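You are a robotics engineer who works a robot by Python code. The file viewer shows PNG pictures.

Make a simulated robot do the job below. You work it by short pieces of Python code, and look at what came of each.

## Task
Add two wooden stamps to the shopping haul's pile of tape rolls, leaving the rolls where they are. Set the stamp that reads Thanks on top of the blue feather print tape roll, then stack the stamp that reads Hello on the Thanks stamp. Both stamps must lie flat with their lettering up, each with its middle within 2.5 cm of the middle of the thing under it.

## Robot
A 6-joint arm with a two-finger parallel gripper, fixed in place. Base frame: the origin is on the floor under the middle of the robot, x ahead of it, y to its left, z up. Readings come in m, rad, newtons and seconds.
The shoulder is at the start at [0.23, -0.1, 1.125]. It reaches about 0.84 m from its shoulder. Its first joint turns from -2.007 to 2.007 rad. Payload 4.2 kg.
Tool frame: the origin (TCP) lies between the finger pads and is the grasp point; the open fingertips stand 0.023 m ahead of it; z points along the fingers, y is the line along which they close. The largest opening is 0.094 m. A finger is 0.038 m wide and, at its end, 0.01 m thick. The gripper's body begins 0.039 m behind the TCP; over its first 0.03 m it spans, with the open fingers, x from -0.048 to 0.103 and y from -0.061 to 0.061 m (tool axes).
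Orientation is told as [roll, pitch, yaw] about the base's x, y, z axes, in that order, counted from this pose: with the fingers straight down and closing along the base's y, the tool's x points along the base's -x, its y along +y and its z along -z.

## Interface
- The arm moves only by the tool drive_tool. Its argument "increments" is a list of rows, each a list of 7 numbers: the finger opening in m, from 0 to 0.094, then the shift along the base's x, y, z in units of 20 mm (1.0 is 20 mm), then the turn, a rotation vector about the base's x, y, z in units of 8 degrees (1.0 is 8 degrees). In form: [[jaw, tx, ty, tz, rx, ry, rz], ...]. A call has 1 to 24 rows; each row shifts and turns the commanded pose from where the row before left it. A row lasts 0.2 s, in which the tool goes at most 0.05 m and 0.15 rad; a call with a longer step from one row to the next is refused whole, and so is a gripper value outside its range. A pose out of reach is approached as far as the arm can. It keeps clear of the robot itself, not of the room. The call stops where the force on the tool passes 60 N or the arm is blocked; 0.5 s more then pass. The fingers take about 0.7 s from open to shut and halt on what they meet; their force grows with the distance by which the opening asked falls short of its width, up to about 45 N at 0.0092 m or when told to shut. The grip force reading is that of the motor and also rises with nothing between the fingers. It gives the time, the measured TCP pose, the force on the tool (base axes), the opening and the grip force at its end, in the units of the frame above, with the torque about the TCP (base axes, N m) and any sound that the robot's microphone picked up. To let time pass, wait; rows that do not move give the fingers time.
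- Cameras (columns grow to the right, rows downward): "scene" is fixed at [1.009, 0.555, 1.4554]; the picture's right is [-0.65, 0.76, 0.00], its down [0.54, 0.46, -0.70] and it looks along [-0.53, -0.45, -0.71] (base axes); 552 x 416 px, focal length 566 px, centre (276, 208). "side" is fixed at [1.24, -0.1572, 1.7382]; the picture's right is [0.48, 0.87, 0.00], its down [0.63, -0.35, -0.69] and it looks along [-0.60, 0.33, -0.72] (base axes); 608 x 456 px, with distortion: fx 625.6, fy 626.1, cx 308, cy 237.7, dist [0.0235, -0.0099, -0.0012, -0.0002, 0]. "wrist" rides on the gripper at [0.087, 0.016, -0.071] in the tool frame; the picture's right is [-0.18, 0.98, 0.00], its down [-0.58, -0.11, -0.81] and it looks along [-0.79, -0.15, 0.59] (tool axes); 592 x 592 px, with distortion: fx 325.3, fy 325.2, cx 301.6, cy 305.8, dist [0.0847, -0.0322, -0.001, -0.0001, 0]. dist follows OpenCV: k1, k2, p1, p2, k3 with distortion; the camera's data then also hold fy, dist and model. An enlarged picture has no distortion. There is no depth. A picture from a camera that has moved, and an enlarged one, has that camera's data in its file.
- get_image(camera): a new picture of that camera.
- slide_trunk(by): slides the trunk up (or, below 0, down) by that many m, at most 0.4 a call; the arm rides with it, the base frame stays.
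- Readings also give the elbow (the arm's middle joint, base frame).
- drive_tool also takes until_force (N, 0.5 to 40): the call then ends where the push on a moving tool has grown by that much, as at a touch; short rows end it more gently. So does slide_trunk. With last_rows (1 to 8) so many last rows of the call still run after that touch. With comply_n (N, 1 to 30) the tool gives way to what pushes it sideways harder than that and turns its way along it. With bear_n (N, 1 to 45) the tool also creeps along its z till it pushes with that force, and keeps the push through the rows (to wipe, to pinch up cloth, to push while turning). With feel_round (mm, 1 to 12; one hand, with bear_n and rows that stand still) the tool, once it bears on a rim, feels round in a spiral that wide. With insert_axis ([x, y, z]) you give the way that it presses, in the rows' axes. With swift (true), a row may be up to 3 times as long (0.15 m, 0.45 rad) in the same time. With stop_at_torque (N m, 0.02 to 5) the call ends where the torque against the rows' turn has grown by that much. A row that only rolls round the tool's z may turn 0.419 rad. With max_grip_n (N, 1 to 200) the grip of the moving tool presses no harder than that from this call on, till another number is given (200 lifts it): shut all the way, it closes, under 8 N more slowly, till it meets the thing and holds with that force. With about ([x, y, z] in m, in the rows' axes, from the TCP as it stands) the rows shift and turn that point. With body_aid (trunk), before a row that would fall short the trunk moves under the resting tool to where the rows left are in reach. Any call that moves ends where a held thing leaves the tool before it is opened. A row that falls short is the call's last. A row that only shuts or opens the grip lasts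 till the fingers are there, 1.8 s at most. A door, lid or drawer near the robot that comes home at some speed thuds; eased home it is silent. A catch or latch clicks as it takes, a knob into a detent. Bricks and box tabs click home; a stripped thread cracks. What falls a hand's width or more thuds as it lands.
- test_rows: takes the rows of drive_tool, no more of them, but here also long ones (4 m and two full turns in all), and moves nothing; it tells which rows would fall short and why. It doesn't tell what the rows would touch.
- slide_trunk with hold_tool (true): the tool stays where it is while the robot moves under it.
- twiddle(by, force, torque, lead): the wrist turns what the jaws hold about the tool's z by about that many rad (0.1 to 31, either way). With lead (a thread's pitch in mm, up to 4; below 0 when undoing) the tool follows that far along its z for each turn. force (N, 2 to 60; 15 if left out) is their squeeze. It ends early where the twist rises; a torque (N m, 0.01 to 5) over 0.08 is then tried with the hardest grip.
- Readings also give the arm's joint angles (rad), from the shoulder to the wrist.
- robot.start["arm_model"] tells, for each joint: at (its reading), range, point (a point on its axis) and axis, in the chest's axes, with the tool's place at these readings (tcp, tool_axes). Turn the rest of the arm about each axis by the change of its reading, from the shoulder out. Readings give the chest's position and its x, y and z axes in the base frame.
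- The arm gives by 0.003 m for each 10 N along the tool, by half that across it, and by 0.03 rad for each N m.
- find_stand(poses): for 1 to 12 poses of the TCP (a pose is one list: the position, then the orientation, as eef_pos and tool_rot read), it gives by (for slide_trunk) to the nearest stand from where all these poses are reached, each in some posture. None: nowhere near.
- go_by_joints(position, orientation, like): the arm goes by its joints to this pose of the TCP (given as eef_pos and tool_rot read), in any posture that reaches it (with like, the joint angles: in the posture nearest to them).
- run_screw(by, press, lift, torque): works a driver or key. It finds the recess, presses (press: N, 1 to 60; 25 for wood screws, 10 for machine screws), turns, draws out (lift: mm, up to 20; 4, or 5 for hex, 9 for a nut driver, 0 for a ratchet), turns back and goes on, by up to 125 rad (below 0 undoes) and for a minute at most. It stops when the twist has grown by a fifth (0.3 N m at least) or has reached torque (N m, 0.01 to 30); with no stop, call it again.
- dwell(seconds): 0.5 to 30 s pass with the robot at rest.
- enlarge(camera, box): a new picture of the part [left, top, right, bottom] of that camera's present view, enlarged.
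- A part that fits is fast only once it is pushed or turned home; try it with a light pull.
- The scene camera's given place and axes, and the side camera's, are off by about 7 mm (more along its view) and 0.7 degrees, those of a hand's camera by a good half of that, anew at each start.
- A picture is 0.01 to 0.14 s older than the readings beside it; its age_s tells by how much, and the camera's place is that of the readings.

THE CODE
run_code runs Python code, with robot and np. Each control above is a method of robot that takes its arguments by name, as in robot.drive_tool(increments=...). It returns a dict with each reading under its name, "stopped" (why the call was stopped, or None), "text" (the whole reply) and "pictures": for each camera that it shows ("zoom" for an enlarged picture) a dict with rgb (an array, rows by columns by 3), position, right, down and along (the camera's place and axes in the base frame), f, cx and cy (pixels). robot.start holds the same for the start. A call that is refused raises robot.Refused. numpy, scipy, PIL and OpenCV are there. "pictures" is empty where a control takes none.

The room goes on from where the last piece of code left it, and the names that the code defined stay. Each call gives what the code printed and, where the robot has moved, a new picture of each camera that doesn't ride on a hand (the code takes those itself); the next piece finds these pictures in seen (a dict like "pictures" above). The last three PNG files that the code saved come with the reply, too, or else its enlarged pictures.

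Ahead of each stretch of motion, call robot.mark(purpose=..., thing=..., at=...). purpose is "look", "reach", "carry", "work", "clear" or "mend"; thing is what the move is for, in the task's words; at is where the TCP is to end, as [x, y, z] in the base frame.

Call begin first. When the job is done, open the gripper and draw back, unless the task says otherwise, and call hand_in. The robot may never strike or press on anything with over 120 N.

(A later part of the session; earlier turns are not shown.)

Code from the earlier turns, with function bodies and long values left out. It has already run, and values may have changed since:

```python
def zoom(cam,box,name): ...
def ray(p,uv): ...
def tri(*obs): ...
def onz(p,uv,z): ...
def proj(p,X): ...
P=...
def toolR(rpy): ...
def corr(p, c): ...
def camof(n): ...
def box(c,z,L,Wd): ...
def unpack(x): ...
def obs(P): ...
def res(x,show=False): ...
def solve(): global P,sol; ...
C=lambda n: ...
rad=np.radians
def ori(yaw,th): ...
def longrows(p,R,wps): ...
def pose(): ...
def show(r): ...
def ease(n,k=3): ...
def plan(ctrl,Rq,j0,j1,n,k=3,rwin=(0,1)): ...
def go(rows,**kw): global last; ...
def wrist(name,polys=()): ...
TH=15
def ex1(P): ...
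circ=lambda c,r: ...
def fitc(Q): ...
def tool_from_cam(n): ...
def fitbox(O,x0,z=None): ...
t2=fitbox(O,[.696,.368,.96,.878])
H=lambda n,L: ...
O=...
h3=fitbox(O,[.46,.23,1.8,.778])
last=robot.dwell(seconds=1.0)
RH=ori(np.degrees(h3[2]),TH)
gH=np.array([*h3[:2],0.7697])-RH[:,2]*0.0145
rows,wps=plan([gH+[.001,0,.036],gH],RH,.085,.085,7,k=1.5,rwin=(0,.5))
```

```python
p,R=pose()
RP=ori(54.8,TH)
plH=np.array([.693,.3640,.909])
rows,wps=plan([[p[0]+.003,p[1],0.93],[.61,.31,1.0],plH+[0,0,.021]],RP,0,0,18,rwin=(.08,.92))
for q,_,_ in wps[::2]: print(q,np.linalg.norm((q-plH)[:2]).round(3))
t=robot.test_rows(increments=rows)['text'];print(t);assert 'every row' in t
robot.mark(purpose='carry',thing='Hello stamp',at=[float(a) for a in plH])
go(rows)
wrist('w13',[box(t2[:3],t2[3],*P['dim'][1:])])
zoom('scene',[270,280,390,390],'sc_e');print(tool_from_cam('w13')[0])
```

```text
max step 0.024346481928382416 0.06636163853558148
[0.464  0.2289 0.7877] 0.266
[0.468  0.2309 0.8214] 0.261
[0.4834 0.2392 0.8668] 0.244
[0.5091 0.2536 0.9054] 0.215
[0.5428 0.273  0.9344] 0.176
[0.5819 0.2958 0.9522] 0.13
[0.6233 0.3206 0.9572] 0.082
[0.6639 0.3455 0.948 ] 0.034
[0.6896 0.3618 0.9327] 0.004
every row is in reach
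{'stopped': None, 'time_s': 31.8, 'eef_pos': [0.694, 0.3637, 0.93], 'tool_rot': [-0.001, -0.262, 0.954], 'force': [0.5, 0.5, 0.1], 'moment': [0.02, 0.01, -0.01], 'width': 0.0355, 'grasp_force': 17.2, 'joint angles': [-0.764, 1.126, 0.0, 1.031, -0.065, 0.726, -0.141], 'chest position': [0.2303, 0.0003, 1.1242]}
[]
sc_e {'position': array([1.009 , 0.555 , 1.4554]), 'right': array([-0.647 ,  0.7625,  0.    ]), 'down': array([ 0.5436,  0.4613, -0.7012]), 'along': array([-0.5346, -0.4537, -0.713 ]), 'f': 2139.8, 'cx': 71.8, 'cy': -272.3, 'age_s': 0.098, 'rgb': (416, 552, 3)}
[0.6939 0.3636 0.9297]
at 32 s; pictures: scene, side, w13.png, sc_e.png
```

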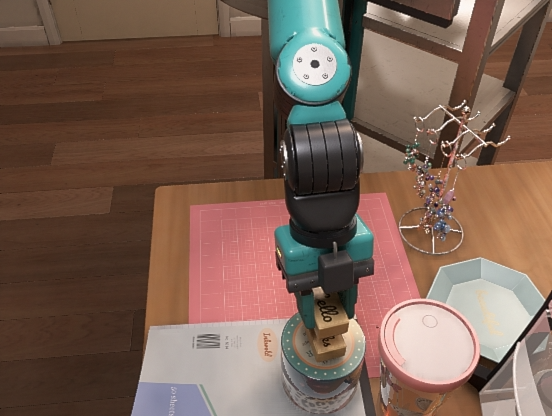

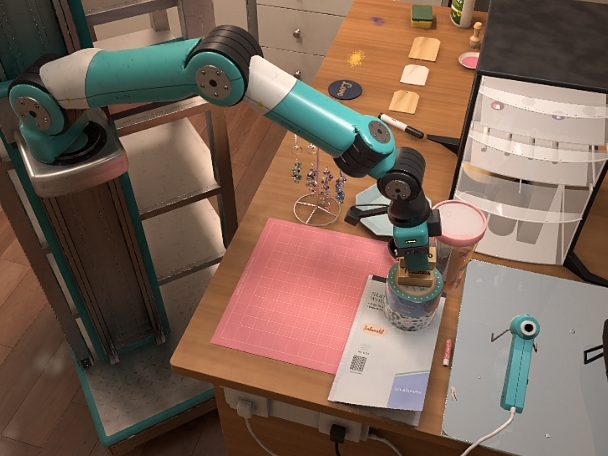

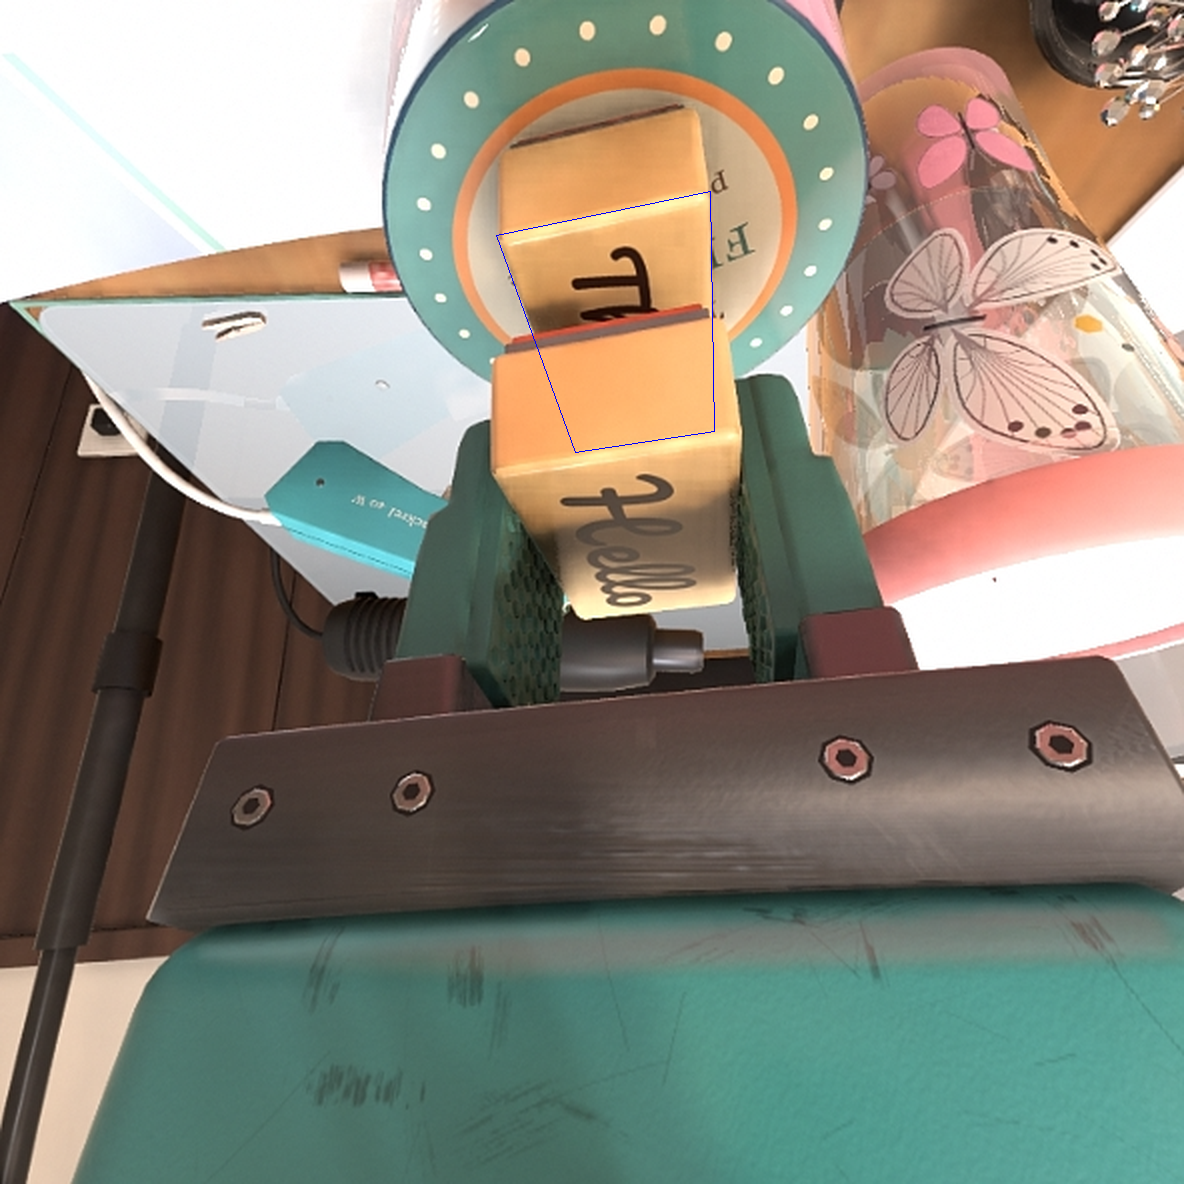

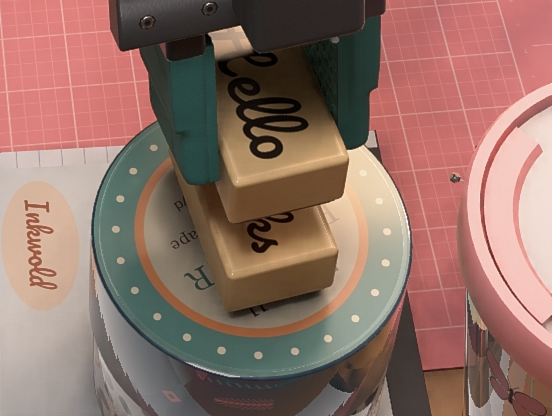

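```python
hh=fitbox(H('w13',[(742,431),(492,469),(580,619),(736,603)])+[('sc_e',2,(231,182),2),('sc_e',3,(349,155),2)],[.696,.367,.95,.925])
d=t2[:2]-hh[:2];print(d);assert np.linalg.norm(d)<.005
robot.mark(purpose='carry',thing='Hello stamp',at=[float(a) for a in plH])
dz=[4,5,5,3,1.5,1,1,1,1,1,1,1]
rows=[[0,float(d[0]/.06 if i<3 else 0),float(d[1]/.06 if i<3 else 0),-k/20,0,0,0] for i,k in enumerate(dz)]
go(rows,until_force=2.5)
wrist('w14')
zoom('scene',[270,280,390,390],'sc_f');zoom('side',[380,230,456,306],'si_f');print(tool_from_cam('w14')[0])
```

```text
[0.6938 0.3645 0.9546 0.9256] 54.693534702092904 [ 2.1 -0.4 -2.5 -0.1 -0.3  1.   1.   0.4  0.7  1.3 -0.7  1.3]
[0.0019 0.0027]
{'stopped': "stopped in row 11: the force on the tool changed by as much as was asked; the commanded pose now lies on the row's line, as far along as the tool got", 'time_s': 34.4, 'eef_pos': [0.6951, 0.367, 0.9098], 'tool_rot': [-0.001, -0.262, 0.956], 'force': [0.3, 0.0, 1.1], 'moment': [-0.05, -0.01, 0.0], 'width': 0.0355, 'grasp_force': 16.9, 'joint angles': [-0.766, 1.176, 0.0, 0.995, -0.063, 0.712, -0.141], 'chest position': [0.2302, 0.0003, 1.1242]}
[]
sc_f {'position': array([1.009 , 0.555 , 1.4554]), 'right': array([-0.647 ,  0.7625,  0.    ]), 'down': array([ 0.5436,  0.4613, -0.7012]), 'along': array([-0.5346, -0.4537, -0.713 ]), 'f': 2139.8, 'cx': 71.8, 'cy': -272.3, 'age_s': 0.113, 'rgb': (416, 552, 3)}
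si_f {'position': array([ 1.24  , -0.1572,  1.7382]), 'right': array([0.4842, 0.8749, 0.    ]), 'down': array([ 0.6329, -0.3503, -0.6904]), 'along': array([-0.6041,  0.3343, -0.7234]), 'f': 3746.4, 'cx': -354.3, 'cy': 45.8, 'age_s': 0.067, 'rgb': (454, 608, 3)}
[0.6942 0.3652 0.9107]
at 34 s; pictures: scene, side, w14.png, sc_f.png, si_f.png
```

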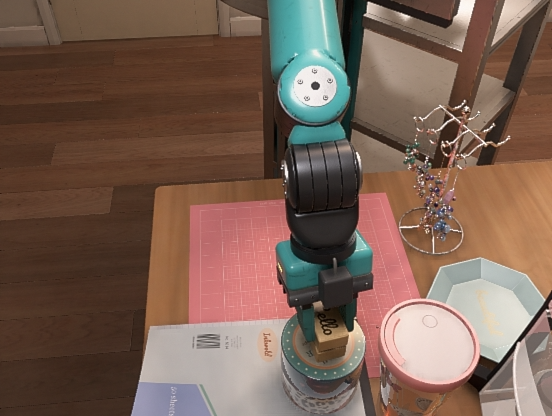

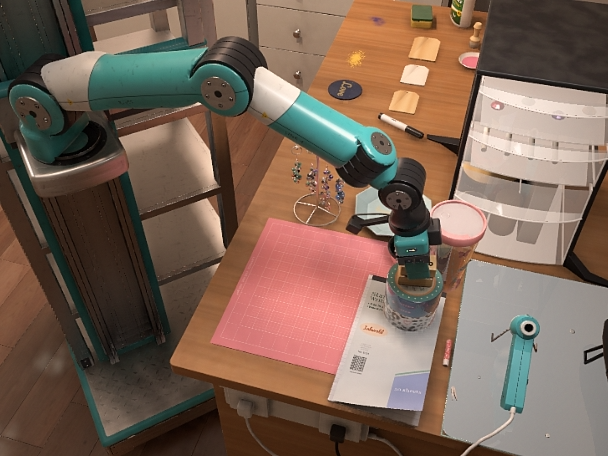

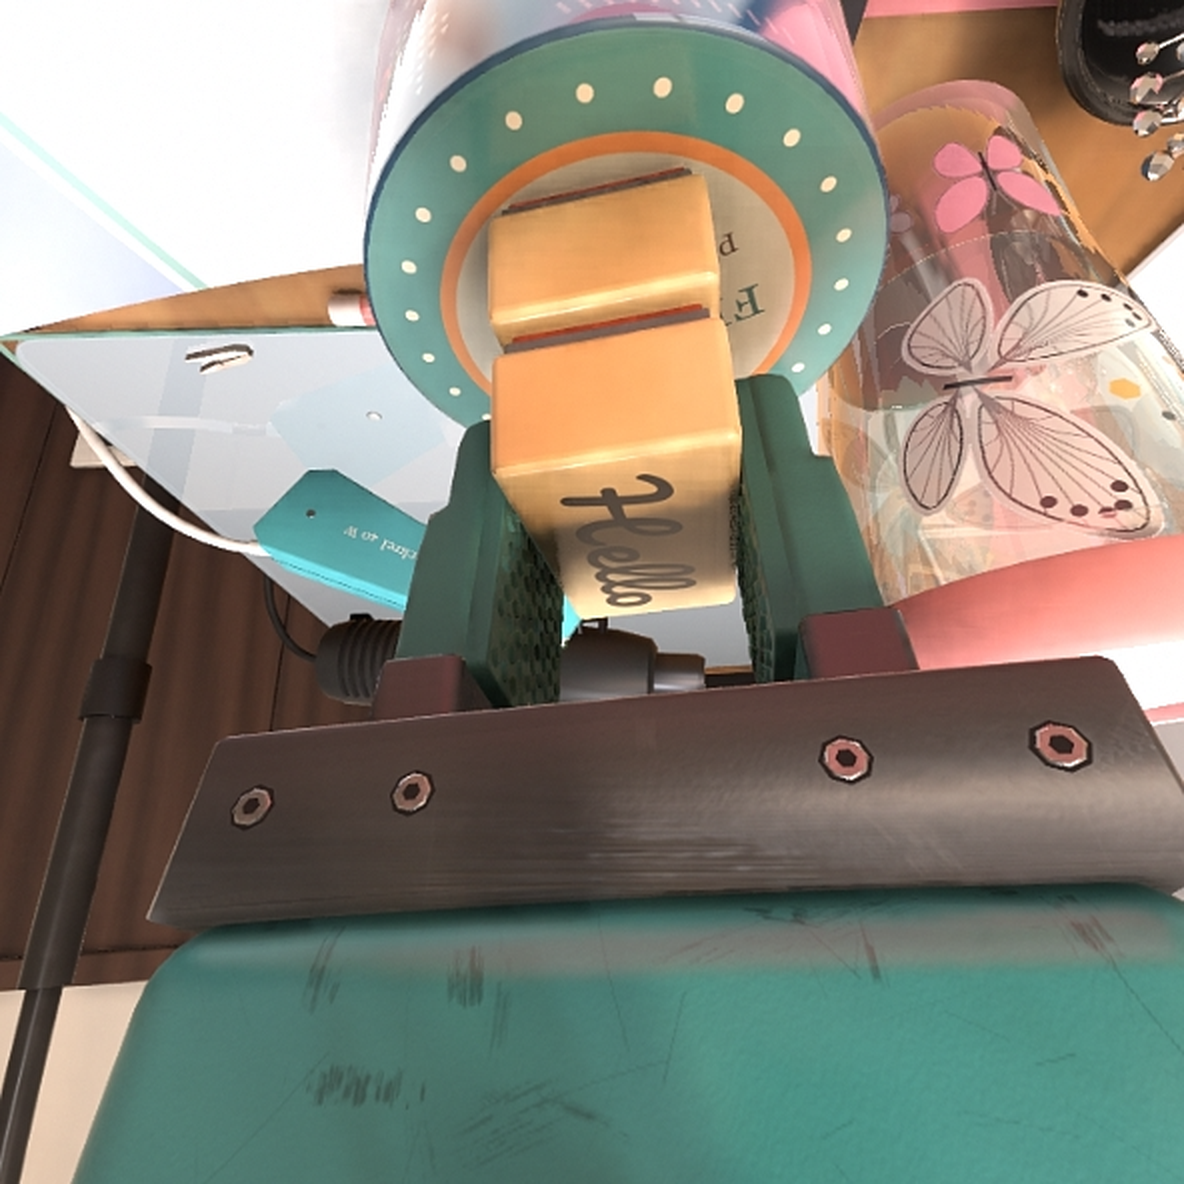

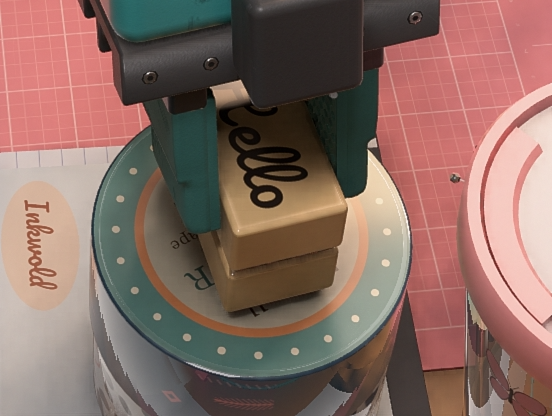

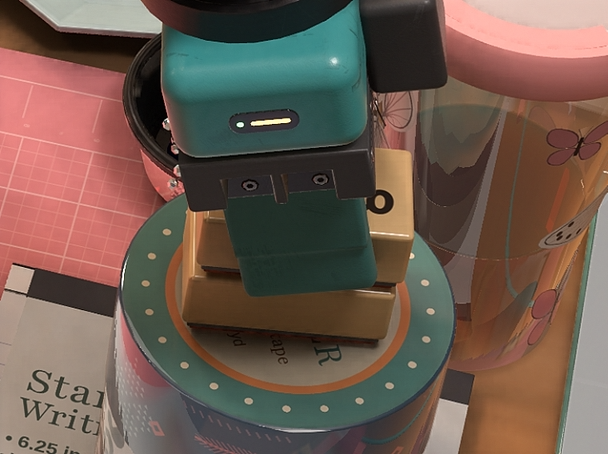

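```python
p,R=pose()
u=np.array([np.cos(rad(55)),np.sin(rad(55)),0])
end=p-u*.09+[0,0,.12]
rows,_=plan([p-u*.01+[0,0,.08],end],R,.056,.09,10)
robot.mark(purpose='clear',thing='Hello stamp',at=[float(a) for a in end])
go([[.056,0,0,0,0,0,0],[.056,0,0,0,0,0,0]]+rows)
last=robot.dwell(seconds=1.0)
zoom('scene',[270,280,390,390],'sc_g2');zoom('side',[380,230,456,306],'si_g2');zoom('side',[260,110,540,430],'si_all2');
```

```text
max step 0.021769150208513558 1.2223330968126776e-16
{'stopped': None, 'time_s': 37.4, 'eef_pos': [0.6439, 0.2931, 1.0305], 'tool_rot': [0.003, -0.256, 0.955], 'force': [-0.3, 1.0, 0.3], 'moment': [-0.02, -0.01, -0.01], 'width': 0.0895, 'grasp_force': 0.0, 'joint angles': [-0.731, 0.726, 0.0, 1.506, -0.073, 0.658, -0.171], 'chest position': [0.2302, 0.0003, 1.1242]}
[]
sc_g2 {'position': array([1.009 , 0.555 , 1.4554]), 'right': array([-0.647 ,  0.7625,  0.    ]), 'down': array([ 0.5436,  0.4613, -0.7012]), 'along': array([-0.5346, -0.4537, -0.713 ]), 'f': 2139.8, 'cx': 71.8, 'cy': -272.3, 'age_s': 0.122, 'rgb': (416, 552, 3)}
si_g2 {'position': array([ 1.24  , -0.1572,  1.7382]), 'right': array([0.4842, 0.8749, 0.    ]), 'down': array([ 0.6329, -0.3503, -0.6904]), 'along': array([-0.6041,  0.3343, -0.7234]), 'f': 3746.4, 'cx': -354.3, 'cy': 45.8, 'age_s': 0.076, 'rgb': (454, 608, 3)}
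si_all2 {'position': array([ 1.24  , -0.1572,  1.7382]), 'right': array([0.4842, 0.8749, 0.    ]), 'down': array([ 0.6329, -0.3503, -0.6904]), 'along': array([-0.6041,  0.3343, -0.7234]), 'f': 890.4, 'cx': 173.4, 'cy': 181.1, 'age_s': 0.076, 'rgb': (454, 608, 3)}
at 38 s; pictures: scene, side, sc_g2.png, si_g2.png, si_all2.png
```

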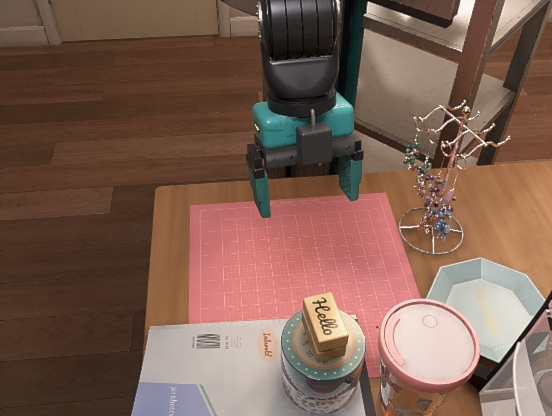

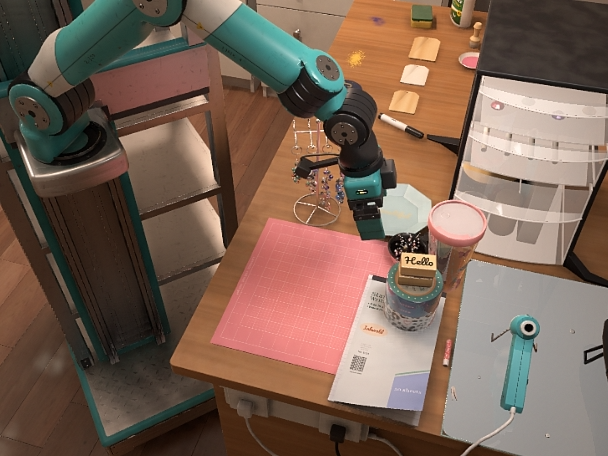

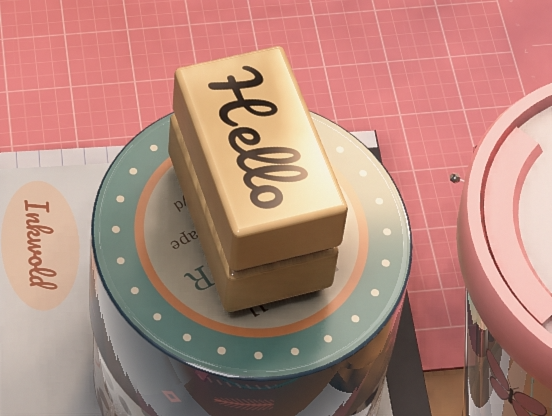

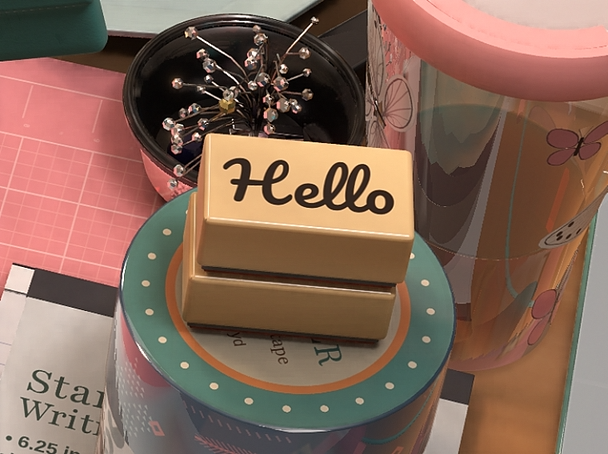

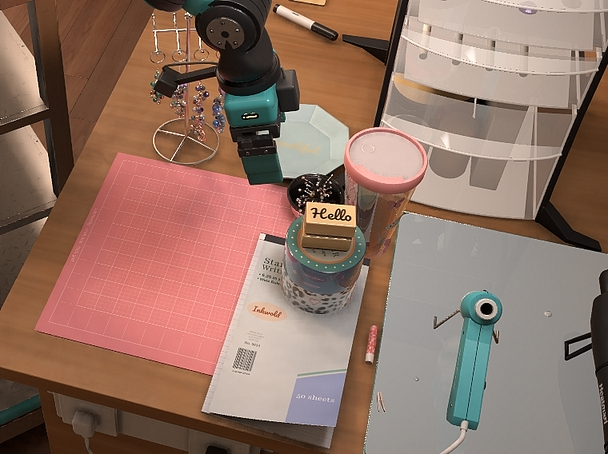

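```python
hf=fitbox([('sc_g2',0,(283,45),2),('sc_g2',1,(174,68),2),('sc_g2',2,(233,237),2),('sc_g2',3,(349,210),2),('si_g2',0,(203,133),2),('si_g2',1,(205,220),2),('si_g2',2,(414,238),2),('si_g2',3,(412,150),2)],[.696,.368,.96,.905])
print('Hello-Thanks',hf[:2]-t2[:2],hf[3]-t2[3],'Thanks-roll',t2[:2]-np.array([.6958,.3693]))
```

```text
[0.6953 0.3681 0.9522 0.9037] 54.55771341678095 [-0.8  0.2  0.4  0.5  1.  -0.7 -0.6 -0.5  1.6 -0.3 -0.2 -0.  -0.3  0.4
 -0.6  0.3]
Hello-Thanks [-0.0004  0.001 ] 0.025159940084233057 Thanks-roll [-0.0001 -0.0022]
at 38 s; pictures: none, as the robot has not moved
```

Request:
hand_in()

```text
Handed in.
```

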